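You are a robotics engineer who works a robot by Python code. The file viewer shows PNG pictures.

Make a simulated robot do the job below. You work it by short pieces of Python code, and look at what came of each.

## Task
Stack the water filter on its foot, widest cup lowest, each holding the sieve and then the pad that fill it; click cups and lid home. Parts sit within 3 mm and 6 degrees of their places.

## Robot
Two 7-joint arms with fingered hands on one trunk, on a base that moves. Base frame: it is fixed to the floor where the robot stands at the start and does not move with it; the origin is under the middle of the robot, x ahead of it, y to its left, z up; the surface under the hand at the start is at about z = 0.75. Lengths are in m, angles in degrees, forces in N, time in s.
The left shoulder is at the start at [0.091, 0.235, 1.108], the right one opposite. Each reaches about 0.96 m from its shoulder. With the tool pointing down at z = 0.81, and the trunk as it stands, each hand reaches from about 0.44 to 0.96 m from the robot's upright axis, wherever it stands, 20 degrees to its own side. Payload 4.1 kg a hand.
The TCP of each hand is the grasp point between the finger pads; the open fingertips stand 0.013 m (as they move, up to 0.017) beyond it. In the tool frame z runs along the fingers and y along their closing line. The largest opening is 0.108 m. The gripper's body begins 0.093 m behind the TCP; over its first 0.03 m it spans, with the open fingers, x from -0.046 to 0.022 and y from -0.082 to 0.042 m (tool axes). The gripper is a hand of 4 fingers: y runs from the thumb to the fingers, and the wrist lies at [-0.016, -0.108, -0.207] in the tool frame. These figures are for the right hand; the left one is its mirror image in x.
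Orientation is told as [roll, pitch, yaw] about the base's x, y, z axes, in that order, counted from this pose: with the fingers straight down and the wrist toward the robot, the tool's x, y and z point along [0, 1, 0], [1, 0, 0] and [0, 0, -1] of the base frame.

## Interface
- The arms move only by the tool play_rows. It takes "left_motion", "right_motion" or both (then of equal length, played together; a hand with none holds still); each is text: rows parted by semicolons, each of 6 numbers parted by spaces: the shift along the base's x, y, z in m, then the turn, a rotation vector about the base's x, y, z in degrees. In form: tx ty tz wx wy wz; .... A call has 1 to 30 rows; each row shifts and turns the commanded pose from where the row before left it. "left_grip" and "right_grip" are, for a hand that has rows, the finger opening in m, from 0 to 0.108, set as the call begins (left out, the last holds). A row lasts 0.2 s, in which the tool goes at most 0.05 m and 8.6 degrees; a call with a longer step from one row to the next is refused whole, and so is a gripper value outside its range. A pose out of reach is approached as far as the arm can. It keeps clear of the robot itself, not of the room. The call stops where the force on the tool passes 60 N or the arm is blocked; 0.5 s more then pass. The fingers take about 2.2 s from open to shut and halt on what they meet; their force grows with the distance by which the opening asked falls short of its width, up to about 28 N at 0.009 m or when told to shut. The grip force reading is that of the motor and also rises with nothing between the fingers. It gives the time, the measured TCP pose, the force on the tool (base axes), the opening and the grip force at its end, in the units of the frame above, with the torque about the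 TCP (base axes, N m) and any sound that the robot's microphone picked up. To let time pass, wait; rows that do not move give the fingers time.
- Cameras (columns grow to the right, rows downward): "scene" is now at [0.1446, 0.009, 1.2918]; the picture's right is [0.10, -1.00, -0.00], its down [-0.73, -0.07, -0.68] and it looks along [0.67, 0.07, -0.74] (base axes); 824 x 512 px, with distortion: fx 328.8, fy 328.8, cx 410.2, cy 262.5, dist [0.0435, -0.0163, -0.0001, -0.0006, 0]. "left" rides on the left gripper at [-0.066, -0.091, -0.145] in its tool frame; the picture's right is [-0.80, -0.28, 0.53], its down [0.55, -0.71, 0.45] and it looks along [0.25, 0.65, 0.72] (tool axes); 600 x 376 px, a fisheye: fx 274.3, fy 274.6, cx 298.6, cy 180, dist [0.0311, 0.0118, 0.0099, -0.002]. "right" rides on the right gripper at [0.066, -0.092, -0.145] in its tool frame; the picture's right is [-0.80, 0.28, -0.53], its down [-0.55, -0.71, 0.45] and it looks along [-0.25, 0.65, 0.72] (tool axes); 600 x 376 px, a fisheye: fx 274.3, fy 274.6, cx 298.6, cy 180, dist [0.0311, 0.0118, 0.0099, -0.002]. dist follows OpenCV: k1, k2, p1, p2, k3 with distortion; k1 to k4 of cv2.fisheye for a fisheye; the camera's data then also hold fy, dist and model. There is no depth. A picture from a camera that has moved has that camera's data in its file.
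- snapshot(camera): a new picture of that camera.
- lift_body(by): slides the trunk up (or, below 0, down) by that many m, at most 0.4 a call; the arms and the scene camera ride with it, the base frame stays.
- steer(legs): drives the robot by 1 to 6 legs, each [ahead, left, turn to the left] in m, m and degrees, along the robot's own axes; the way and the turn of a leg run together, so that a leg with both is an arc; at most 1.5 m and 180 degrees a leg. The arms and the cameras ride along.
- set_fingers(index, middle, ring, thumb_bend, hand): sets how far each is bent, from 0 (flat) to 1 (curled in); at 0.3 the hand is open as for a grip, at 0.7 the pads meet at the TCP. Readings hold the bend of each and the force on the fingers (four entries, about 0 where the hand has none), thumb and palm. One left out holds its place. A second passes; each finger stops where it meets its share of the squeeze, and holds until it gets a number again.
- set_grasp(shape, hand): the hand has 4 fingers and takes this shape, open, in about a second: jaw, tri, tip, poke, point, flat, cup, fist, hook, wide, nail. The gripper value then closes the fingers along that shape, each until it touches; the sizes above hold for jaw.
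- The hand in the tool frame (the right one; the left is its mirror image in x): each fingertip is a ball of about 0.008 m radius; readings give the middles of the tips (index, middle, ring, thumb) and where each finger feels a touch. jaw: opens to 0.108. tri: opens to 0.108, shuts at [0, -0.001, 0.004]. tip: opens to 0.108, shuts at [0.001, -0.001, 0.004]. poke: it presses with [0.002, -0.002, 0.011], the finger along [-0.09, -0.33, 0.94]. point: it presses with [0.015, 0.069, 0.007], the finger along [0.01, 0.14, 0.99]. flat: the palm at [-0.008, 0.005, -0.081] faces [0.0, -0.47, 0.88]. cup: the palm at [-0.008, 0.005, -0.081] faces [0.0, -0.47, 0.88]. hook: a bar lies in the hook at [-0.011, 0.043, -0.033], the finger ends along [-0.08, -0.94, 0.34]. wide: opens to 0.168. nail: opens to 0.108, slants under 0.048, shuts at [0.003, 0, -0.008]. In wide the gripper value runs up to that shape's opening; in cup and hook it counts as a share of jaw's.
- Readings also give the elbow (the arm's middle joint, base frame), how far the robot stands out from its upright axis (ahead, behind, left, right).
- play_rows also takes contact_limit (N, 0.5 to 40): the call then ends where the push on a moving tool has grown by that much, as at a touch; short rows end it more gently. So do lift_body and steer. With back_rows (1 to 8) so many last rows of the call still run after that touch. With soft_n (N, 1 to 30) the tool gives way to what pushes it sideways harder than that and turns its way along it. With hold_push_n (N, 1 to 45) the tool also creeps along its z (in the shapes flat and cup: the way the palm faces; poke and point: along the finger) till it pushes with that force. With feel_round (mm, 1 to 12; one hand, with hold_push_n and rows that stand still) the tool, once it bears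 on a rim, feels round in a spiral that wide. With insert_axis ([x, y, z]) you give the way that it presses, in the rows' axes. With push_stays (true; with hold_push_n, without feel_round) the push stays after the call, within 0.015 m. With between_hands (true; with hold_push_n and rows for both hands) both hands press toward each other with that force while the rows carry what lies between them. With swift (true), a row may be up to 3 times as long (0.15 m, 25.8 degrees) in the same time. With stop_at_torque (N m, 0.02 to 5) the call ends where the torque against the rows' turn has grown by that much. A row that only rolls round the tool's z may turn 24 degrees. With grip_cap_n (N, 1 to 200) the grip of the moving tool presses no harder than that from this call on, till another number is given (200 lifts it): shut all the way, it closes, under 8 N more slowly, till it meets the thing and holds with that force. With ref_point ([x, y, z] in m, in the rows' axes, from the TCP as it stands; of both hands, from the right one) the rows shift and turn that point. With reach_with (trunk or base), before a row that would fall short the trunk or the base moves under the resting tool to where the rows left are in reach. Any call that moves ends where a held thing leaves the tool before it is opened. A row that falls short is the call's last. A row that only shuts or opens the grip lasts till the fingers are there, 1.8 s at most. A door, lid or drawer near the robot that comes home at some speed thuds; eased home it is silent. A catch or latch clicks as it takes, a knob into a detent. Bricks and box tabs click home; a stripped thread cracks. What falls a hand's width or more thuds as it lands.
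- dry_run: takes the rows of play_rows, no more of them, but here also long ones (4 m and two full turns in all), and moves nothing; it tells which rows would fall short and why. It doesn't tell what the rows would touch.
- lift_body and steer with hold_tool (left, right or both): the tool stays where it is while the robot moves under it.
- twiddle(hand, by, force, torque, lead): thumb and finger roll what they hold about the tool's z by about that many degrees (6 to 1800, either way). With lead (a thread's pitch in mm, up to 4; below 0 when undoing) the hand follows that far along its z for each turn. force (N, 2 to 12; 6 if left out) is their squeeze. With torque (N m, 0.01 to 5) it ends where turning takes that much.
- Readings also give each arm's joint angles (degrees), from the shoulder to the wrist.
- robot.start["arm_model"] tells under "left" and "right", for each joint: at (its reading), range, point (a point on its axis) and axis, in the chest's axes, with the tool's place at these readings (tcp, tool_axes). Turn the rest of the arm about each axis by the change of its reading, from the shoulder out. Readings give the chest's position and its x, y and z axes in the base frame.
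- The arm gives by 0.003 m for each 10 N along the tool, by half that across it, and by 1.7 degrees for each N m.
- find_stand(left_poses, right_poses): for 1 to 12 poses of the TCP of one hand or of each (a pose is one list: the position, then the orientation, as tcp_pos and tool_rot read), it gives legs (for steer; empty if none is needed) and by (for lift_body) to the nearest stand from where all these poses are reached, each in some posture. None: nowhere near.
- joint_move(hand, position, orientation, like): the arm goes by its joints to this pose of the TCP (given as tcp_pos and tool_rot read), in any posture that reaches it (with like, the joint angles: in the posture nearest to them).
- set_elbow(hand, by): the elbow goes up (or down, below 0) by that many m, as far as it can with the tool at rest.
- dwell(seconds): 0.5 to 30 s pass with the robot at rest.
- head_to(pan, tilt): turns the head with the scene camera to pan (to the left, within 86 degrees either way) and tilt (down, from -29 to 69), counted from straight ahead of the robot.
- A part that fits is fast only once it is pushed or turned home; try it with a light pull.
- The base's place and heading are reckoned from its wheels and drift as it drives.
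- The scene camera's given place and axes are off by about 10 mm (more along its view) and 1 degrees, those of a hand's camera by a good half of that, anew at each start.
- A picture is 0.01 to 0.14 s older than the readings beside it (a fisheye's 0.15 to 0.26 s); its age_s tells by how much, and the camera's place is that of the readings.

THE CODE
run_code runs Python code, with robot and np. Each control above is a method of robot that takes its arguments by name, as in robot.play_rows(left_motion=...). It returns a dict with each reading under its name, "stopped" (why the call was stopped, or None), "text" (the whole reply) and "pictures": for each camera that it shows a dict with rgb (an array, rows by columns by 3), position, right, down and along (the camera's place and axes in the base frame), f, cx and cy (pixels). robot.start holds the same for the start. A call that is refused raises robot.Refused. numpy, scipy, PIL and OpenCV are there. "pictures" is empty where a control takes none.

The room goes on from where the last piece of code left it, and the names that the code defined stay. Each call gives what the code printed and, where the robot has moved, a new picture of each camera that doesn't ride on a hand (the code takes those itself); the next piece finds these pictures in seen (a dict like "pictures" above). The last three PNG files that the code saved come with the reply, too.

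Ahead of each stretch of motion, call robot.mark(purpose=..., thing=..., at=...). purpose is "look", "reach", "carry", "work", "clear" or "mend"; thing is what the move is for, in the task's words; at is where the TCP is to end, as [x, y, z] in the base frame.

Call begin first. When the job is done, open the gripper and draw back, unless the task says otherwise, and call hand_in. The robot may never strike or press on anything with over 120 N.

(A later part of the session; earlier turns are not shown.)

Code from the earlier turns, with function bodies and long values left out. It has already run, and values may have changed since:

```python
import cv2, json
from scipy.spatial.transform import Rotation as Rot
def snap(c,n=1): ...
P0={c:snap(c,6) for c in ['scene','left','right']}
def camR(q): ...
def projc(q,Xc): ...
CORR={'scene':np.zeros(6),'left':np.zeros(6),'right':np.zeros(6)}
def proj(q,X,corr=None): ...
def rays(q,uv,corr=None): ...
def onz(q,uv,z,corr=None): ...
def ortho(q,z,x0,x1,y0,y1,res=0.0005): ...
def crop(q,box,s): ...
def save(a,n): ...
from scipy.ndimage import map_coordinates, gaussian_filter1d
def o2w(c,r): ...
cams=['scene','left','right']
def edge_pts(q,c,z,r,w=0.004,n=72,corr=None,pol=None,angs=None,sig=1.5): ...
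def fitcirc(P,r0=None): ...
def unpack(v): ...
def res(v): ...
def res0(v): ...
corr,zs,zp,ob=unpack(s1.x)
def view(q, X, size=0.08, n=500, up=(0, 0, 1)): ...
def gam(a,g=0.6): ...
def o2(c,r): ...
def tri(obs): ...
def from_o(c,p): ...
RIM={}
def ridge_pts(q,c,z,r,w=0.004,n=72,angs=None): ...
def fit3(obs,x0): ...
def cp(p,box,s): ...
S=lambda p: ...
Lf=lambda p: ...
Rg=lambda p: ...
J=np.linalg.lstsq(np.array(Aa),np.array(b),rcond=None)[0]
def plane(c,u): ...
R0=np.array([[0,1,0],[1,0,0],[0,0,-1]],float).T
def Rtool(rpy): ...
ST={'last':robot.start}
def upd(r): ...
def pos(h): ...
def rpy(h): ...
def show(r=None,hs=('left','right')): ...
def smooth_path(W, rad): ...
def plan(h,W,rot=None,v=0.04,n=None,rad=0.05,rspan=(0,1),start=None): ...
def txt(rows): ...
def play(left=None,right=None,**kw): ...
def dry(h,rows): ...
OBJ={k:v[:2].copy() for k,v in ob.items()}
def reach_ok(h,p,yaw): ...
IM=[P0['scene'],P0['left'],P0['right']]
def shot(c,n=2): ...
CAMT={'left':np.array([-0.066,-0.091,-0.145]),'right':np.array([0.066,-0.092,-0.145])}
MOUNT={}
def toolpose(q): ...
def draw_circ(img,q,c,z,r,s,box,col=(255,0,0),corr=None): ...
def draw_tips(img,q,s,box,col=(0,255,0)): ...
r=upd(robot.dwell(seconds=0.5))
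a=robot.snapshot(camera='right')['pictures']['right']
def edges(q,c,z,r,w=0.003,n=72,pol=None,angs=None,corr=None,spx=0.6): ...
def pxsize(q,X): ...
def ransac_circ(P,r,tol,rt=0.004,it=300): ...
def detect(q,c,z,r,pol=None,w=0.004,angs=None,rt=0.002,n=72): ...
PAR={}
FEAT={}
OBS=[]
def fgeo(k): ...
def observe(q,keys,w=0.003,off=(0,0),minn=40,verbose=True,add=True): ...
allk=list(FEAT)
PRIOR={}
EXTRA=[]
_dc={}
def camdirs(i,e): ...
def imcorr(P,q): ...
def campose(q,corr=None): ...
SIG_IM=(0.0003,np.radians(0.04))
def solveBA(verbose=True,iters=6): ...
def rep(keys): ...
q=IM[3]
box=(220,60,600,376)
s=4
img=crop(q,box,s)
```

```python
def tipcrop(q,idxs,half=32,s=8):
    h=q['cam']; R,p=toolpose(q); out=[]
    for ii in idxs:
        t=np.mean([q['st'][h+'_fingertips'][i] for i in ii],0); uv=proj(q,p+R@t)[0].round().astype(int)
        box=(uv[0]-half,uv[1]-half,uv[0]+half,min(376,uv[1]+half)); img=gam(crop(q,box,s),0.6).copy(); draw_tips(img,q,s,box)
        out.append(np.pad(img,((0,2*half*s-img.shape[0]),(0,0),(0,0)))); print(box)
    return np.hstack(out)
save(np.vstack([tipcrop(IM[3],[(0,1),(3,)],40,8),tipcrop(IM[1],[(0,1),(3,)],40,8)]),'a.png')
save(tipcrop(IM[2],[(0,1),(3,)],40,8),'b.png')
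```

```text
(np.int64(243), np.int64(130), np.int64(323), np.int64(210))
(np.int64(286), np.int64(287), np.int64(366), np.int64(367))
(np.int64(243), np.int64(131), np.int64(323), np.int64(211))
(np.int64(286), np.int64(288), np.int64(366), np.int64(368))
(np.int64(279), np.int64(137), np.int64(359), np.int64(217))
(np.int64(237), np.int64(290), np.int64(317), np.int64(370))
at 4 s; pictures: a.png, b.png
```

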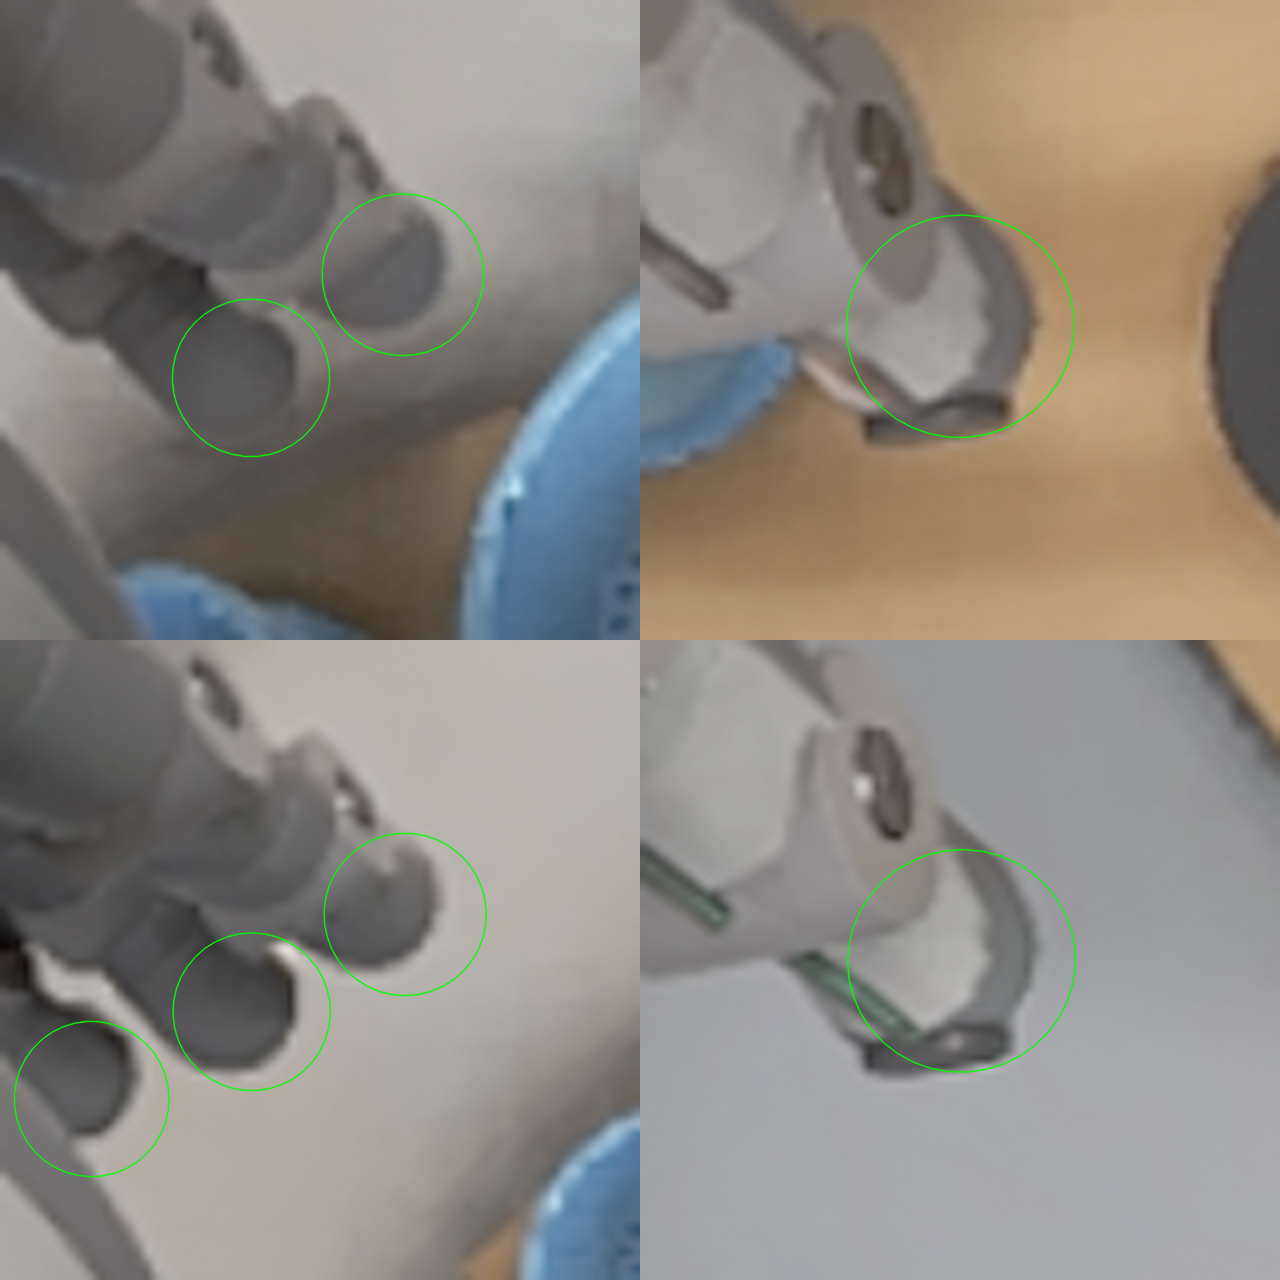

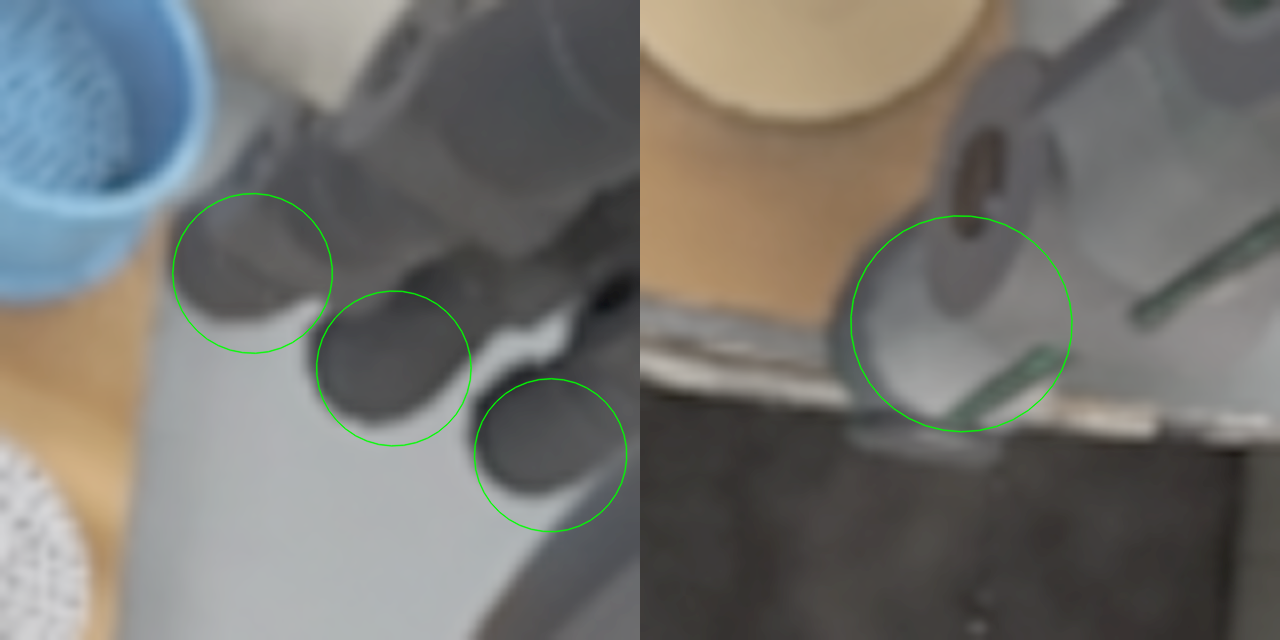

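```python
def tip_con(q,i,uv,sig=0.8):
    h=q['cam']; Rm,tm=MOUNT[h]; t=np.array(q['st'][h+'_fingertips'][i]); Xn=(t-tm)@Rm
    deps=[f'{h}.c{j}' for j in range(6)]
    def fn(P):
        c=np.array([P[d] for d in deps]); return (projc(q,(Xn-c[:3])@Rot.from_rotvec(c[3:]).as_matrix())[0]-uv)/sig
    EXTRA.append((fn,deps))
for i,p,b in [(0,(373,265),(243,131)),(1,(233,368),(243,131)),(3,(290,315),(286,288))]: tip_con(IM[1],i,cp(p,b,8),1.0)
for i,p,b in [(0,(230,258),(279,137)),(1,(373,360),(279,137)),(3,(295,330),(237,290))]: tip_con(IM[2],i,cp(p,b,8),1.0)
solveBA(); rep(allk)
# similarity from old estimates to new
old=np.array([ob[k][:2] for k in ['s_a','s_b','s_c','s_d','s_e','s_f']]); new=np.array([fgeo(k)[0] for k in ['s_a','s_b','s_c','s_d','s_e','s_f']])
Af=np.linalg.lstsq(np.c_[old,np.ones(6)],new,rcond=None)[0]; tf=lambda p:np.r_[p[:2],1]@Af
for k in ['p_white','p_orange','p_green','p_black','p_grey','p_tan','lid','foot']: OBJ[k]=tf(OBJ[k]); print(k,OBJ[k].round(4))
print('joint',tf(J))
q=IM[3]
save(np.hstack([gam(view(q,(*fgeo('c3')[0],0.79),0.06,750),0.8),gam(view(q,(*fgeo('c1')[0],0.79),0.07,750),0.8)]),'a.png')
save(np.hstack([gam(view(q,(*fgeo('s_a')[0],0.78),0.03,500),1),gam(view(q,(*OBJ['lid'],0.785),0.04,500),0.6),gam(view(q,(*OBJ['p_black'],0.785),0.04,500),0.5)]),'b.png')
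```

```text
scene [  0.5   9.7 -10.6] [0.59 0.04 0.16] sd [1.6 1.2 1. ] [0.09 0.11 0.08]
left [-0.4  2.5  3.4] [-0.18 -0.41 -0.4 ] sd [0.5 0.6 0.8] [0.1  0.09 0.09]
right [ 1.5 -2.6  2.5] [-0.28  0.23 -0.55] sd [0.5 0.7 0.9] [0.13 0.11 0.09]
worst [(4, 'c4', 0.24), (4, 's_e', 0.23), (3, 'c1', 0.23), (4, 'c1', 0.22), (0, 's_e', 0.22)] median 0.14
s_a [0.8227 0.0909] z 0.7741 r 0.0430 sd [0.7, 0.5, 1.0]
s_b [0.7158 0.0608] z 0.7741 r 0.0379 sd [0.6, 0.4, 1.0]
s_c [ 0.7492 -0.0834] z 0.7741 r 0.0230 sd [0.7, 0.5, 1.0]
s_d [ 0.7688 -0.1685] z 0.7741 r 0.0480 sd [0.8, 0.5, 1.0]
s_e [ 0.7905 -0.2635] z 0.7741 r 0.0334 sd [1.0, 0.7, 1.0]
s_f [0.5929 0.169 ] z 0.7741 r 0.0279 sd [0.5, 0.5, 1.0]
c1 [0.8013 0.1963] z 0.8079 r 0.0490 sd [0.7, 0.6, 1.0]
c2 [ 0.8973 -0.2194] z 0.8079 r 0.0440 sd [1.2, 0.7, 1.0]
c3 [ 0.8486 -0.0092] z 0.8079 r 0.0392 sd [0.8, 0.5, 1.0]
c4 [0.774  0.3135] z 0.8079 r 0.0340 sd [0.8, 0.7, 1.0]
c5 [ 0.8725 -0.1119] z 0.8079 r 0.0290 sd [1.0, 0.6, 1.0]
c6 [0.6751 0.2714] z 0.8079 r 0.0243 sd [0.6, 0.6, 1.0]
p_white [0.5862 0.0846]
p_orange [0.5447 0.2651]
p_green [0.5213 0.1515]
p_black [0.674  0.1554]
p_grey [ 0.6489 -0.1865]
p_tan [ 0.6706 -0.2814]
lid [ 0.7345 -0.0189]
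foot [ 0.6194 -0.0586]
joint [0.91589002 0.07029673]
at 4 s; pictures: a.png, b.png
```

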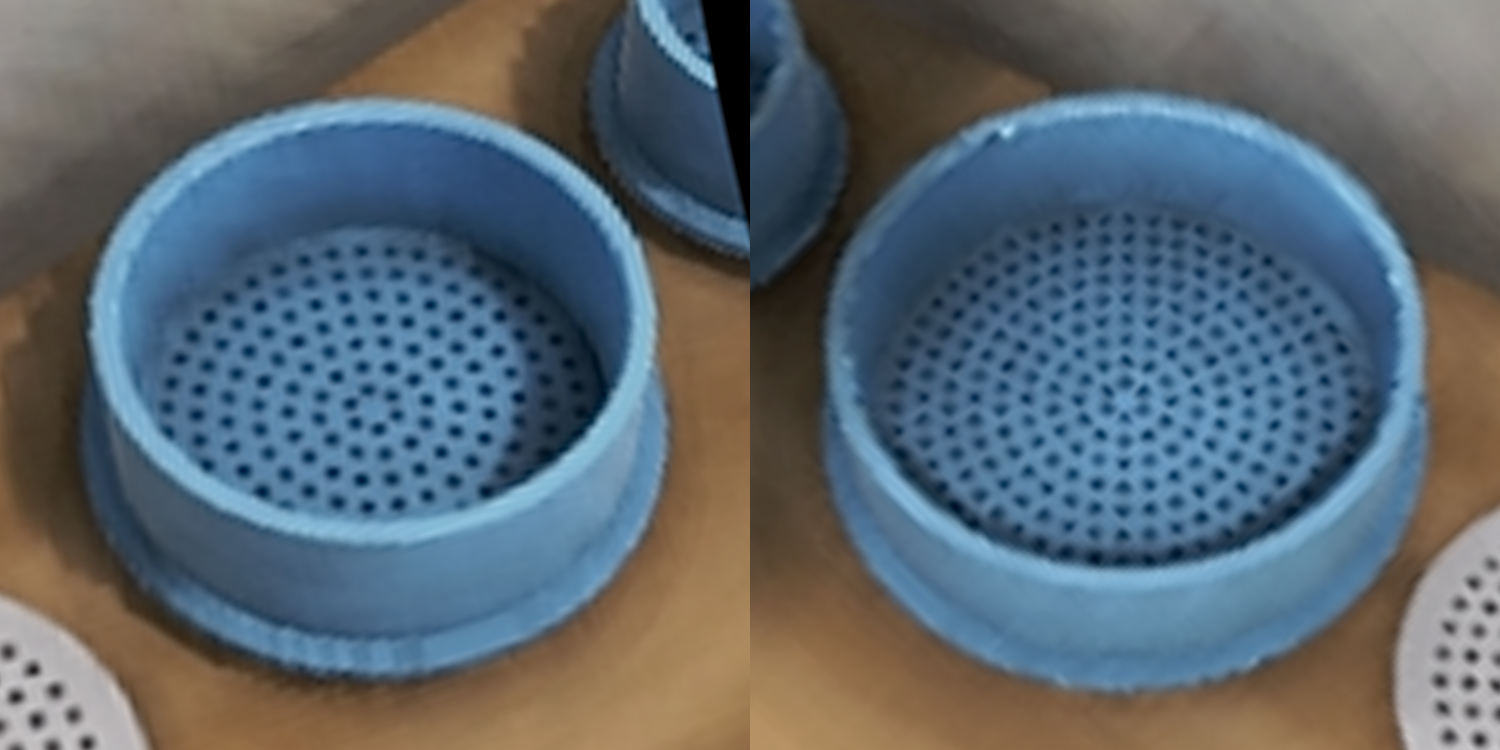

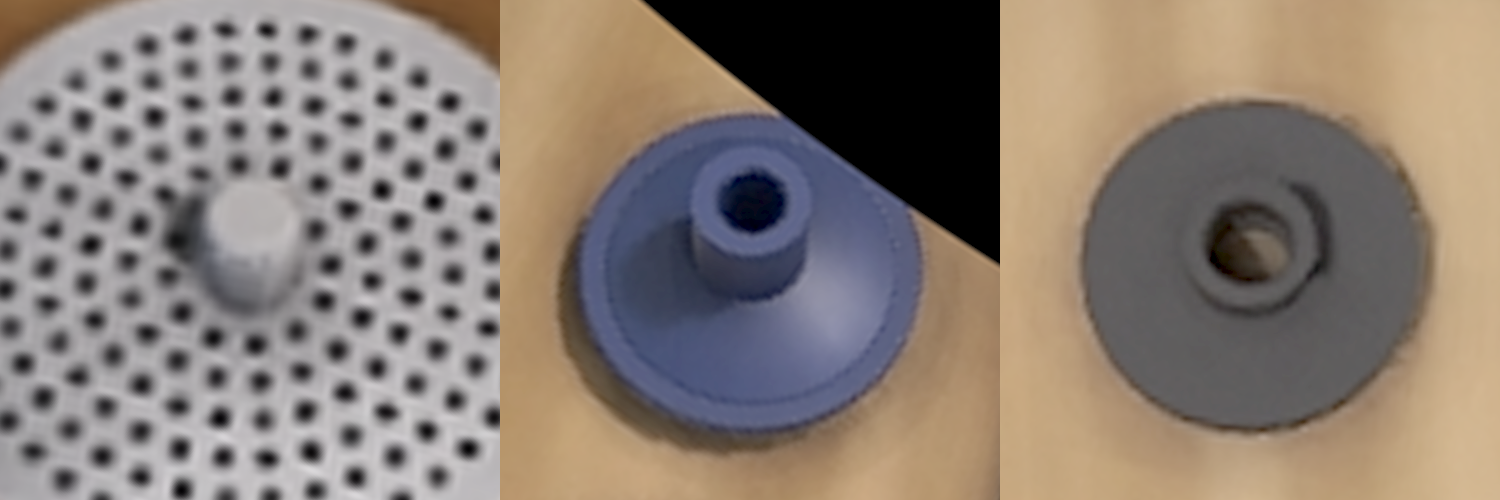

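```python
def view_pt(q,X,size,n,p):
    R,t=campose(q); a=np.array(X)-t; a/=np.linalg.norm(a); r=np.cross(a,[0,0,1]); r/=np.linalg.norm(r); d=np.cross(a,r)
    W=np.array(X)+(-size+2*size*p[0]/(n-1))*r+(-size+2*size*p[1]/(n-1))*d; return proj(q,W)[0]
def z_at(q,uv,c,rad=0):
    # height where the ray passes the point rad nearer to the camera than axis c
    t,D=rays(q,uv); d=D[0]; hd=np.linalg.norm(d[:2]); s=((np.array(c)-t[:2])@d[:2]/hd-rad)/hd; return t[2]+s*d[2]
q=IM[3]; c=fgeo('c3')[0]; X=(*c,0.79)
for nm,p,rad in [('floor',(372,408),0),('rim outer near',(375,543),0.042),('wall foot',(375,640),0.042),('flange edge r47',(375,676),0.047),('flange edge r46',(375,676),0.046),('floor far',(375,228),-0.039)]: print(nm,round(z_at(q,view_pt(q,X,0.06,750,p),c,rad),4))
c=fgeo('c1')[0]; X=(*c,0.79); print('c1 floor',z_at(q,view_pt(q,X,0.07,750,(375,397)),c))
c=fgeo('s_a')[0]; X=(*c,0.78); print('pin top',z_at(q,view_pt(q,X,0.03,500,(253,217)),c),'pin base r6',z_at(q,view_pt(q,X,0.03,500,(250,316)),c,0.006))
def multi(obs,c,z,r,pol,w=0.003,angs=None):
    O=[]
    for i in obs:
        d=detect(IM[i],c,z,r,pol,w,angs=angs,rt=0.003)
        if d: O.append((IM[i],d['e'])); print('  ',i,d['n'],d['c'].round(4),round(d['r'],4))
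    x,e=fit3(O,[*c,z,r]); print(x.round(4),round(e,2)); return x
print('white'); multi([0,1,4],OBJ['p_white'],0.779,0.048,[0,0,-1])
print('black'); multi([1,2,3],OBJ['p_black'],0.779,0.028,[1,1,0])
print('lid'); multi([0,1,2,3],OBJ['lid'],0.78,0.027,[1,0.5,0])
print('lid hole'); multi([1,2,3],OBJ['lid'],0.805,0.005,[1,1,1],0.002)
print('black hole'); multi([1,2,3],OBJ['p_black'],0.788,0.0068,[1,1,1],0.002)
print('grey hole'); multi([0,1,2],OBJ['p_grey'],0.789,0.0068,[1,1,1],0.002)
print('foot in'); multi([0,1,2],OBJ['foot'],0.80,0.054,[1,1,1],0.003)
```

```text
floor 0.7808
rim outer near 0.8069
wall foot 0.7789
flange edge r47 0.7767
flange edge r46 0.7748
floor far 0.7806
c1 floor 0.7820277541699627
pin top 0.7882105417774705 pin base r6 0.7740837399912586
white
   0 72 [0.5862 0.0846] 0.0482
   1 72 [0.5863 0.0849] 0.048
   4 72 [0.5861 0.0846] 0.0483
[0.5864 0.0847 0.7787 0.0482] 0.17
black
   1 71 [0.6722 0.1562] 0.029
   2 56 [0.6718 0.1535] 0.0302
   3 58 [0.6743 0.1552] 0.0284
[0.6741 0.1563 0.7741 0.0292] 0.45
lid
   0 66 [ 0.7314 -0.0183] 0.0292
   1 70 [ 0.7335 -0.0166] 0.0293
   2 72 [ 0.7335 -0.0193] 0.0285
   3 51 [ 0.7345 -0.0169] 0.0288
[ 0.7352 -0.0182  0.7768  0.0291] 0.44
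lid hole
   1 67 [ 0.7335 -0.0183] 0.0046
   2 72 [ 0.7339 -0.0193] 0.0045
   3 72 [ 0.7338 -0.0184] 0.0053
[ 0.7343 -0.0189  0.8038  0.0048] 0.37
black hole
   1 63 [0.6738 0.1555] 0.0067
   2 60 [0.673  0.1567] 0.0056
   3 70 [0.6739 0.1556] 0.0072
[0.6736 0.1556 0.7888 0.0068] 0.33
grey hole
   0 70 [ 0.648 -0.186] 0.0063
   1 72 [ 0.6485 -0.1855] 0.0069
   2 72 [ 0.6486 -0.1862] 0.0066
[ 0.6488 -0.1862  0.7884  0.0066] 0.18
foot in
   0 68 [ 0.6196 -0.0583] 0.0536
   1 71 [ 0.6189 -0.0579] 0.054
   2 72 [ 0.6191 -0.0583] 0.0541
[ 0.6191 -0.0582  0.7997  0.054 ] 0.21
at 4 s; pictures: none, as the robot has not moved
```

```python
AM=robot.start['arm_model']
def fk(h,q,chest=None,axes=None):
    m=AM[h]; R=np.eye(3); t=np.zeros(3); pts=[];ax=[]
    for j in range(7):
        p=R@np.array(m['point'][j])+t; a=R@np.array(m['axis'][j]); pts.append(p); ax.append(a)
        Rj=Rot.from_rotvec(a/np.linalg.norm(a)*np.radians(q[j]-m['at'][j])).as_matrix(); R=Rj@R; t=Rj@(t-p)+p
    C=np.array(ST['last']['chest axes']).T; c=np.array(ST['last']['chest position'])
    return np.array(pts)@C.T+c,np.array(ax)@C.T,C@(R@np.array(m['tcp'])+t)+c,C@R@np.array(m['tool_axes']).T
pts,ax,tcp,Rt=fk('left',ST['last']['left_joint angles']); print(pts.round(3),ax.round(2),tcp)
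q=IM[4]; box=(200,20,480,220); s=5; img=crop(q,box,s)
for j,col in ((5,(255,0,0)),(6,(0,255,0))):
    for d in np.arange(-0.14,0.141,0.02):
        uv=(proj(q,pts[5]+ax[j]*d)[0]-box[:2]+0.5)*s; cv2.circle(img,tuple(int(x) for x in uv),3,col,-1); cv2.putText(img,'%d'%round(d*100),tuple(int(x)+5 for x in uv),0,0.5,col)
save(img,'a.png')
n1,d1=plane('scene',[S((90,187)),S((1070,150))])
t,D=rays(IM[3],[cp((55,360),(0,0),2.5),cp((235,5),(0,0),2.5)]); n3=np.cross(D[0],D[1]); n3/=np.linalg.norm(n3); d3=n3@t
n2,d2=plane('left',[Lf((150,435)),Lf((620,15))])
for y in (0.5,0.3,0.19,0.0): print(np.linalg.solve(np.array([n1,n3,[0,1,0]]),[d1,d3,y]).round(3),np.linalg.solve(np.array([n2,n3,[0,1,0]]),[d2,d3,y]).round(3))
```

```text
[[0.072 0.165 1.094]
 [0.092 0.234 1.108]
 [0.187 0.296 1.09 ]
 [0.427 0.413 1.049]
 [0.496 0.327 1.055]
 [0.629 0.144 1.114]
 [0.658 0.16  1.07 ]] [[-0.   -0.96 -0.3 ]
 [ 0.35 -0.28  0.9 ]
 [-0.83 -0.54  0.16]
 [-0.1  -0.14 -0.99]
 [-0.38  0.92 -0.09]
 [-0.71 -0.36 -0.6 ]
 [-0.53 -0.28  0.8 ]] [0.73249109 0.18059091 0.90738555]
[0.752 0.5   1.073] [0.751 0.5   1.073]
[0.797 0.3   1.073] [0.793 0.3   1.073]
[0.821 0.19  1.074] [0.816 0.19  1.073]
[0.864 0.    1.074] [0.856 0.    1.073]
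at 4 s; pictures: a.png
```

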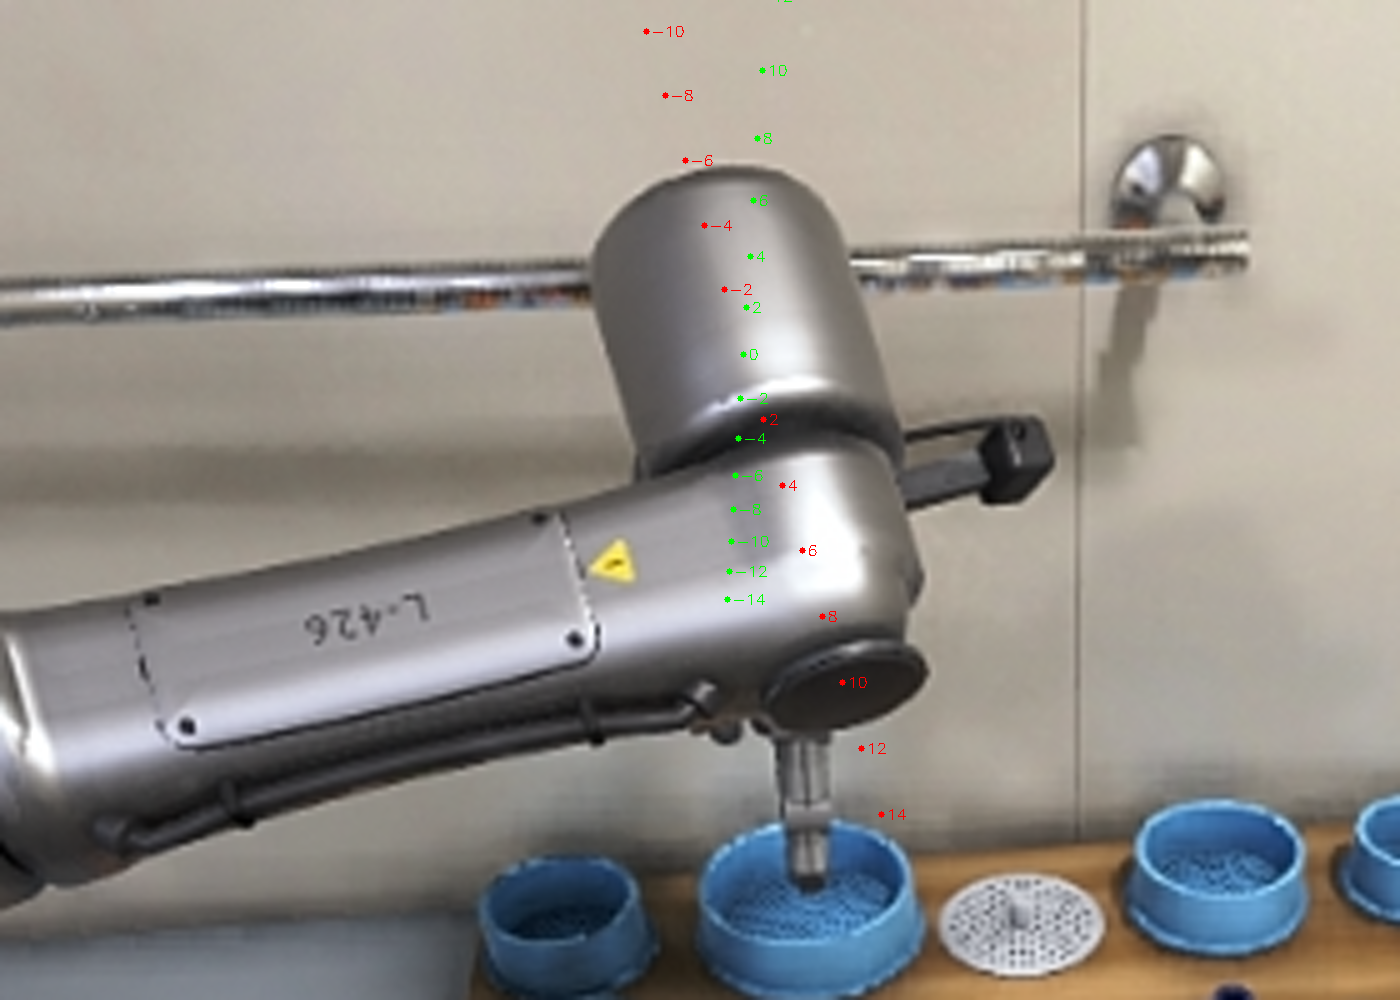

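```python
NOW={}
def cur(h,q=None):
    q=q or dict(robot.snapshot(camera=h)['pictures'][h],cam=h)
    R,p=toolpose(q); e=Rot.from_matrix(R@R0.T).as_euler('xyz',degrees=True); NOW[h]=(p,e); return p,e
CMDROT={'left':np.array([0,0,28.]),'right':np.array([0,0,0.])}
for h in ('left','right'):
    MOUNT[h]=(Rtool(robot.start[h+'_tool_rot']).T@camR(P0[h]),CAMT[h])
def path(h,W,yaw=None,rot=None,**kw):
    if yaw is not None: rot=[0,0,yaw]
    p,e=NOW[h]; rows=plan(h,W,rot,start=(p,CMDROT[h]),**kw)
    if rot is not None: CMDROT[h]=np.array(rot,float)
    return rows
def look(h,n=2):
    q=shot(h,n); p,e=cur(h,q); print('img',q['id'],h,'tool',p.round(4),e.round(2)); return q
cur('left'); cur('right'); print(NOW)
def tool_off(h,t,yaw=None): return Rtool(CMDROT[h] if yaw is None else [0,0,yaw])@np.array(t)
c=fgeo('c1')[0]; tgt=np.r_[c,0.832]-tool_off('left',(0.002,0.0005,0),30)
robot.mark(purpose="reach",thing="widest cup",at=[0.801,0.196,0.797])
r=play(left=path('left',[tgt+[-0.005,-0.002,0.025],tgt],yaw=30,v=0.03,rad=0.03),left_grip=0.108); show(r,['left'])
q=look('left'); print('target',tgt)
observe(q,['c1','c3','s_a','s_b'],minn=30)
solveBA(); rep(['c1','c3','s_a','s_b'])
box=(150,60,600,376); s=3; img=crop(q,box,s)
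for k in ['c1','c3','s_a','s_b']: draw_circ(img,q,*fgeo(k),s,box)
draw_tips(img,q,s,box); save(img,'a.png')
```

```text
{'left': (array([0.73361425, 0.18117355, 0.90272204]), array([3.21774585e-03, 2.41116274e-01, 2.78323842e+01])), 'right': (array([ 0.62694118, -0.22396604,  0.99826804]), array([-0.02650972,  0.16385779, -0.12456371]))}
t 5.9 stopped: None
left [0.8015, 0.1979, 0.8333] [0.1, 0.0, 29.9] F [-0.6, 0.5, 0.8] M [-0.04, 0.01, -0.01] gap 0.1054 gf 0.1 [0.0, 0.0, 0.0, 0.0, 0.0, 0.1]
   tips [[-0.0098, 0.0614, 0.0037], [0.0095, 0.062, 0.0038], [0.027, -0.0083, -0.0598], [0.0067, -0.0614, 0.0021]] q [68.8, 38.9, -66.0, 82.1, 40.7, -85.2, 86.9]
  > left joints allow a turn about the tool's z of: [110.0, -60.0]
img 5 left tool [0.8001 0.1993 0.8326] [ 0.17  0.04 29.96]
target [0.80183687 0.19427841 0.832     ]
5 left c1 (57, np.float64(0.15), array([-0.3, -0.2]), np.float64(-0.9)) 
5 left c3 (30, np.float64(0.11), array([-0.8,  3.1]), np.float64(-0.7)) 
5 left s_a (72, np.float64(0.06), array([-0.2,  1.4]), np.float64(-0.6)) 
5 left s_b (32, np.float64(0.06), array([1.4, 1.6]), np.float64(-0.6)) 
scene [  2.7  10.9 -11.8] [ 0.58 -0.12  0.04] sd [1.5 1.2 1. ] [0.09 0.11 0.08]
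left [-0.4  1.7  3.1] [-0.39 -0.45 -0.45] sd [0.5 0.5 0.7] [0.09 0.08 0.09]
right [ 1.7 -1.8  3.6] [-0.16  0.19 -0.65] sd [0.5 0.7 0.8] [0.13 0.1  0.08]
worst [(5, 'c1', 0.34), (3, 'c1', 0.27), (3, 'c3', 0.26), (5, 'c3', 0.25), (4, 'c4', 0.24)] median 0.13
c1 [0.8017 0.1974] z 0.8058 r 0.0493 sd [0.5, 0.5, 0.8]
c3 [ 0.85   -0.0088] z 0.8058 r 0.0394 sd [0.7, 0.5, 0.8]
s_a [0.8235 0.0916] z 0.7719 r 0.0431 sd [0.6, 0.4, 0.8]
s_b [0.7163 0.061 ] z 0.7719 r 0.0382 sd [0.5, 0.4, 0.8]
at 6 s; pictures: scene, a.png
```

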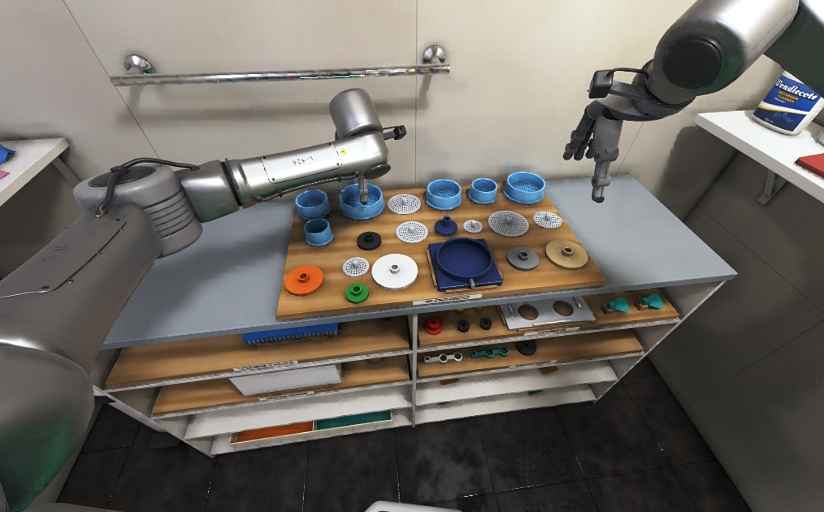

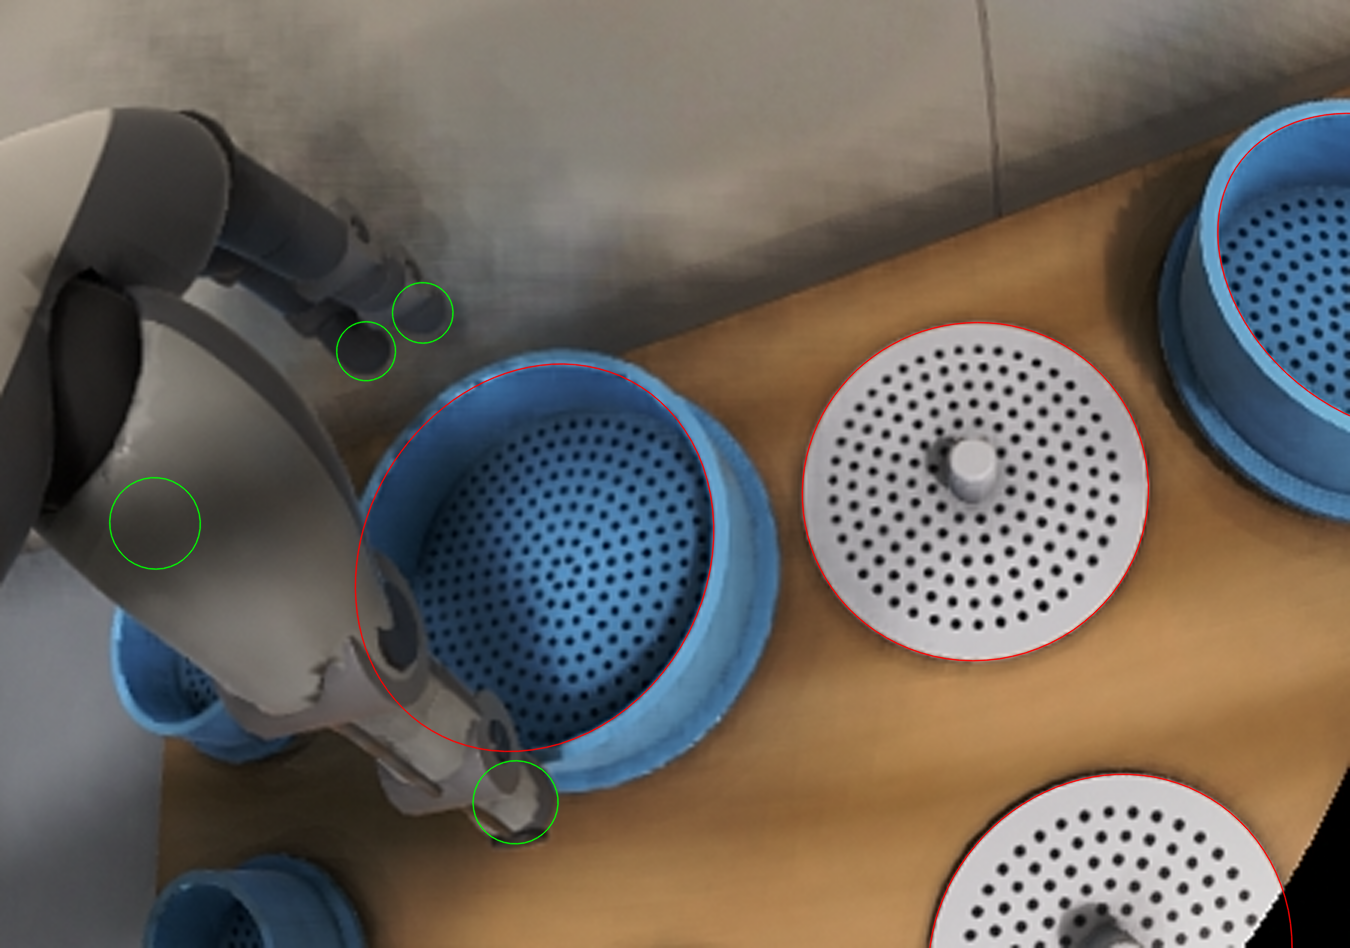

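```python
SIG_IM=(0.0006,np.radians(0.08))
def link(a,b,d,s):
    EXTRA.append((lambda P:(P[a]-P[b]-d)/s,[a,b]))
SV=['s_d','s_a','s_b','s_e','s_f','s_c']; CU=['c1','c2','c3','c4','c5','c6']; PD=['p_white','p_tan','p_orange','p_grey','p_black','p_green']
for L_ in (SV,CU):
    for a,b in zip(L_[:-1],L_[1:]): link(a+'.r',b+'.r',0.005,0.00005)
qs=shot('scene'); observe(qs,allk,verbose=False)
solveBA(); rep(allk)
def imrep(ids):
    for i in ids:
        v=np.array([PAR.get(f'i{i}.{j}',0) for j in range(6)]); print('im',i,IM[i]['cam'],(v[:3]*1000).round(1),np.degrees(v[3:]).round(2))
imrep(range(len(IM)))
def truetool(q):
    # tool pose incl. this picture's own correction
    h=q['cam']; Rc,tc=campose(q); c=np.array([PAR[f'{h}.c{j}'] for j in range(6)])
    Rn=Rc@Rot.from_rotvec(c[3:]).as_matrix().T; tn=tc-Rn@c[:3]; Rm,tm=MOUNT[h]; R=Rn@Rm.T; return R,tn-R@tm
q=IM[5]; R,p=truetool(q); c=fgeo('c1')[0]; print(p,R.T@(np.r_[c,PAR['zc']]-p))
print(ST['last']['text'])
```

```text
scene [  2.1  10.4 -11.6] [ 0.56 -0.09  0.13] sd [1.6 1.2 1.2] [0.09 0.11 0.1 ]
left [-0.4  1.8  2.9] [-0.33 -0.41 -0.34] sd [0.5 0.6 0.8] [0.12 0.1  0.1 ]
right [ 1.8 -1.9  3.4] [-0.2   0.15 -0.53] sd [0.6 0.7 0.9] [0.15 0.12 0.11]
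worst [(5, 'c1', 0.32), (2, 's_e', 0.27), (4, 'c4', 0.25), (3, 'c1', 0.24), (0, 's_e', 0.23)] median 0.13
s_a [0.8231 0.0914] z 0.7725 r 0.0430 sd [0.7, 0.6, 1.0]
s_b [0.716  0.0611] z 0.7725 r 0.0380 sd [0.6, 0.5, 1.0]
s_c [ 0.7495 -0.0834] z 0.7725 r 0.0230 sd [0.8, 0.6, 1.0]
s_d [ 0.7692 -0.1687] z 0.7725 r 0.0480 sd [0.9, 0.6, 1.0]
s_e [ 0.7909 -0.2637] z 0.7725 r 0.0331 sd [1.0, 0.8, 1.0]
s_f [0.5927 0.1694] z 0.7725 r 0.0280 sd [0.6, 0.6, 1.0]
c1 [0.8016 0.1971] z 0.8064 r 0.0493 sd [0.7, 0.7, 1.0]
c2 [ 0.898  -0.2195] z 0.8064 r 0.0443 sd [1.2, 0.8, 1.0]
c3 [ 0.8492 -0.0088] z 0.8064 r 0.0393 sd [0.8, 0.6, 1.0]
c4 [0.7745 0.3149] z 0.8064 r 0.0343 sd [0.8, 0.8, 1.0]
c5 [ 0.8731 -0.1118] z 0.8064 r 0.0293 sd [1.0, 0.7, 1.0]
c6 [0.6752 0.2723] z 0.8064 r 0.0243 sd [0.7, 0.7, 1.0]
im 0 scene [ 0.   0.1 -0. ] [ 0.   -0.    0.01]
im 1 left [-0.3 -0.1  0.1] [ 0.01 -0.03 -0.02]
im 2 right [-0.1  0.3  0. ] [-0.03 -0.02 -0.03]
im 3 left [0.3 0.2 1.1] [-0.03 -0.05 -0.03]
im 4 scene [ 0.   0.  -0.1] [0. 0. 0.]
im 5 left [-0.3 -0.3 -1.1] [0.03 0.04 0.03]
im 6 scene [-0. -0.  0.] [ 0.   -0.   -0.01]
[0.79992829 0.1987289  0.83366896] [-0.0023106   0.00068268  0.02730322]
time: 5.9
left_tcp_pos: [0.8015, 0.1979, 0.8333]
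left_tool_rot: [0.1, 0.0, 29.9]
left_force: [-0.6, 0.5, 0.8]
left_moment: [-0.04, 0.01, -0.01]
left_finger_gap: 0.1054
left_finger_force: 0.1
left_shape: tri
left_bend: [0.3, 0.3, 0.95, 0.31]
left_finger forces: [0.0, 0.0, 0.0, 0.0, 0.0, 0.1]
left_fingertips: [[-0.0098, 0.0614, 0.0037], [0.0095, 0.062, 0.0038], [0.027, -0.0083, -0.0598], [0.0067, -0.0614, 0.0021]]
left_joint angles: [68.8, 38.9, -66.0, 82.1, 40.7, -85.2, 86.9]
left_elbow: [0.4359, 0.3825, 1.0241]
right_tcp_pos: [0.6273, -0.2245, 0.9983]
right_tool_rot: [0.0, 0.1, -0.1]
right_force: [-1.2, 0.2, 0.0]
right_moment: [-0.01, 0.05, -0.01]
right_finger_gap: 0.1075
right_finger_force: 0.1
right_shape: jaw
right_bend: [0.3, 0.3, 0.3, 0.3]
right_finger forces: [0.0, 0.0, 0.0, 0.0, 0.1, 0.0]
right_fingertips: [[0.0093, 0.0611, 0.0036], [-0.0094, 0.0627, 0.0043], [-0.028, 0.0619, 0.0002], [-0.0064, -0.0606, 0.0023]]
right_joint angles: [67.3, 63.6, -37.6, 105.4, -115.4, 90.6, -131.3]
right_elbow: [0.3561, -0.5119, 1.1019]
left joints allow a turn about the tool's z of: [110.0, -60.0]
trunk travel left (down, up): [-0.6, 0.34]
robot x, y, heading: [-0.0004, -0.0018, -0.1]
stands out: [0.873, 0.289, 0.454, 0.595]
chest position: [0.0051, -0.0006, 1.0901]
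chest axes: [[1.0, 0.0, -0.0049], [0.0, 1.0, 0.0005], [0.0049, -0.0005, 1.0]]
head pan, tilt: [5.7, 47.1]
at 6 s; pictures: none, as the robot has not moved
```

```python
def rel(h,W,**kw):
    # waypoints as displacements
    return plan(h,W,None,start=(np.zeros(3),CMDROT[h]),**kw)
Z=np.zeros((1,6))
d=R@(R.T@(np.r_[c,PAR['zc']]-p)-np.array([0.003,0.0005,-0.010])); print(d)
r=play(left=rel('left',[[d[0],d[1],-0.008],d],v=0.008,rad=0.005),contact_limit=6); show(r,['left'])
q=look('left')
if r['stopped'] is None:
    r=play(left=Z,left_grip=0.0); show(r,['left'])
    q=look('left')
box=(150,60,600,376); s=3; img=crop(q,box,s)
for k in ['c1','c3','s_a','s_b']: draw_circ(img,q,*fgeo(k),s,box)
draw_tips(img,q,s,box); save(img,'a.png')
```

```text
[ 0.00273242 -0.0044412  -0.03731723]
t 8.2 stopped: None
left [0.805, 0.1922, 0.7991] [0.2, -0.4, 29.9] F [0.6, 0.1, 3.2] M [0.06, -0.11, -0.03] gap 0.1041 gf 0.2 [3.2, 0.0, 0.0, 0.0, 1.0, 0.0]
   tips [[-0.0106, 0.0634, 0.0027], [0.0095, 0.062, 0.0038], [0.027, -0.0083, -0.0598], [0.0075, -0.0611, 0.0005]] q [66.6, 36.6, -67.1, 79.1, 38.0, -82.3, 87.6]
  > left_touch: [[-0.0098, 0.0519, -0.0089], -, -, [0.0052, -0.0522, -0.0088]]
  > left joints allow a turn about the tool's z of: [110.0, -60.0]
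img 7 left tool [0.8033 0.1944 0.7978] [ 0.15 -0.24 29.87]
t 8.9 stopped: None
left [0.8047, 0.192, 0.7994] [0.0, -0.3, 29.9] F [-0.7, -0.8, 3.6] M [0.09, -0.14, 0.03] gap 0.1029 gf 5.8 [5.1, 1.4, 0.1, 0.1, 6.8, 0.0]
   tips [[-0.0101, 0.062, 0.0038], [0.0108, 0.0591, 0.0042], [0.0267, -0.0068, -0.0597], [0.0076, -0.0597, 0.0016]] q [66.6, 36.6, -67.1, 79.2, 37.8, -82.3, 87.8]
  > left_mean force: [0.74, -0.2, 3.02]
  > left_touch: [[-0.0091, 0.0522, -0.0082], [0.0083, 0.053, 0.0039], -, [0.0046, -0.052, -0.0091]]
  > right_mean force: [0.02, 0.02, -0.18]
  > left joints allow a turn about the tool's z of: [110.0, -60.0]
img 8 left tool [0.8039 0.1936 0.7982] [ 0.14 -0.37 29.89]
at 9 s; pictures: scene, a.png
```

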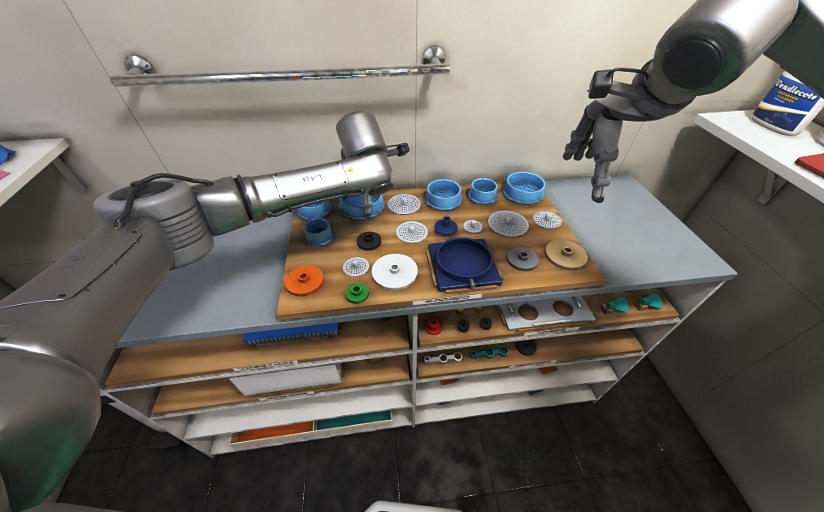

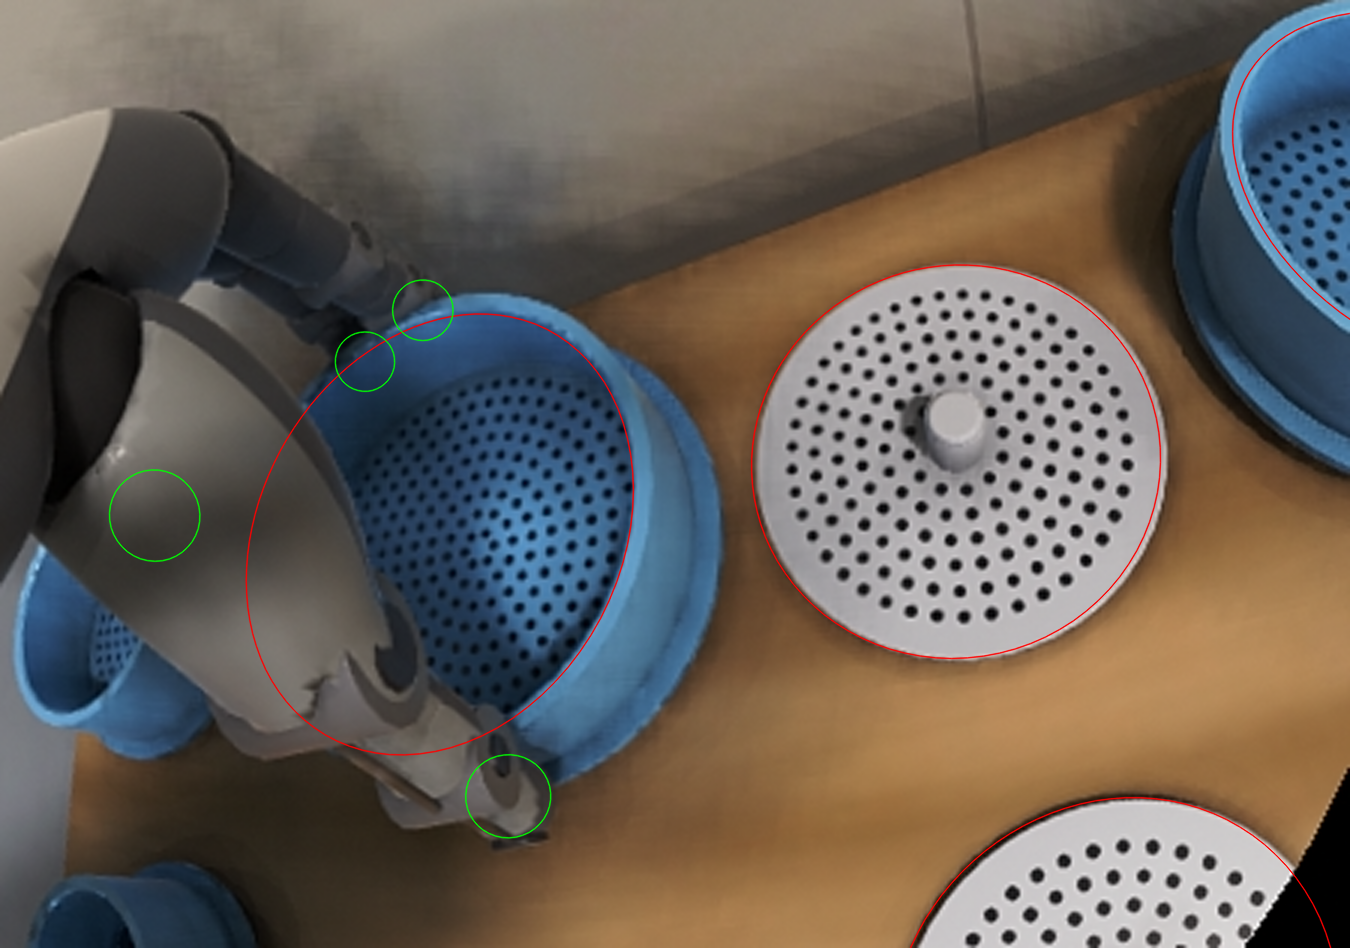

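```python
observe(IM[7],['c1','s_a'],minn=30); observe(IM[8],['s_a'],minn=30)
FEAT['foot']=dict(x='foot.x',y='foot.y',z='foot.z',r='foot.r',pol=[1,1,1],t='f',sg=1.2); PAR.update({'foot.x':0.6191,'foot.y':-0.0582,'foot.z':0.798,'foot.r':0.054})
for i in (0,1,2,4,6): observe(IM[i],['foot'])
solveBA(); rep(['foot','c1'])
c=fgeo('foot')[0]; p=NOW['left'][0]
robot.mark(purpose="carry",thing="widest cup",at=[c[0],c[1],0.82])
tgt=np.r_[c,0.855]-tool_off('left',(0.002,0,0),-15)
r=play(left=path('left',[p+[-0.004,0,0.075],tgt+[0.01,0.015,0.025],tgt],yaw=-15,v=0.04,rad=0.05,rspan=(0.15,0.95))); show(r,['left'])
q=look('left'); print(tgt); qr=shot('right'); qs=shot('scene')
save(gam(crop(q,(150,60,600,376),3),0.7),'a.png'); save(np.hstack([gam(view(qq,(*c,0.82),0.1,700),0.7) for qq in (qr,qs)]),'b.png')
```

```text
7 left c1 (40, np.float64(0.15), array([1.8, 1. ]), np.float64(-0.5)) 
7 left s_a (72, np.float64(0.07), array([-0.5,  0.5]), np.float64(-0.1)) 
8 left s_a (72, np.float64(0.07), array([-0.2, -1.2]), np.float64(0.0)) 
0 scene foot (70, np.float64(0.19), array([ 1.1, -0.4]), np.float64(-0.2)) 
1 left foot (71, np.float64(0.09), array([ 0.1, -0.3]), np.float64(0.3)) 
2 right foot (72, np.float64(0.11), array([ 0.2, -0.1]), np.float64(0.3)) 
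4 scene foot (72, np.float64(0.2), array([ 1.3, -0.3]), np.float64(-0.2)) 
6 scene foot (71, np.float64(0.14), array([ 1.4, -0.4]), np.float64(-0.2)) 
scene [  1.8  10.7 -11.3] [ 0.59 -0.06  0.14] sd [1.5 1.1 1.1] [0.08 0.11 0.09]
left [-0.5  1.7  3. ] [-0.35 -0.37 -0.34] sd [0.5 0.5 0.8] [0.1  0.09 0.1 ]
right [ 1.8 -2.1  3.3] [-0.24  0.16 -0.53] sd [0.6 0.7 0.9] [0.14 0.12 0.11]
worst [(7, 'c1', 2.08), (5, 'c1', 0.38), (2, 's_e', 0.27), (4, 'c4', 0.25), (0, 'foot', 0.24)] median 0.13
foot [ 0.619  -0.0584] z 0.7991 r 0.0541 sd [0.7, 0.6, 1.0]
c1 [0.8015 0.1969] z 0.8065 r 0.0493 sd [0.6, 0.6, 0.9]
t 11.8 stopped: None
left [0.6211, -0.0615, 0.8521] [0.0, -0.1, -14.7] F [-0.7, -0.1, -0.1] M [0.03, -0.04, -0.02] gap 0.1019 gf 27.9 [15.2, 12.9, 0.0, 0.1, 28.6, 0.0]
   tips [[-0.0104, 0.0614, 0.0032], [0.0091, 0.0587, 0.0037], [0.0268, -0.0049, -0.0706], [0.0075, -0.057, 0.0028]] q [70.6, 28.8, -70.4, 111.2, 39.2, -86.0, 78.9]
  > left_touch: [[-0.0097, 0.0527, -0.0062], [0.009, 0.0536, 0.0042], -, [0.0057, -0.0512, -0.0085]]
  > left joints allow a turn about the tool's z of: [190.0, -80.0]
img 9 left tool [ 0.6195 -0.0598  0.8506] [  0.06  -0.03 -14.84]
[ 0.61845223 -0.06037557  0.855     ]
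at 12 s; pictures: scene, a.png, b.png
```

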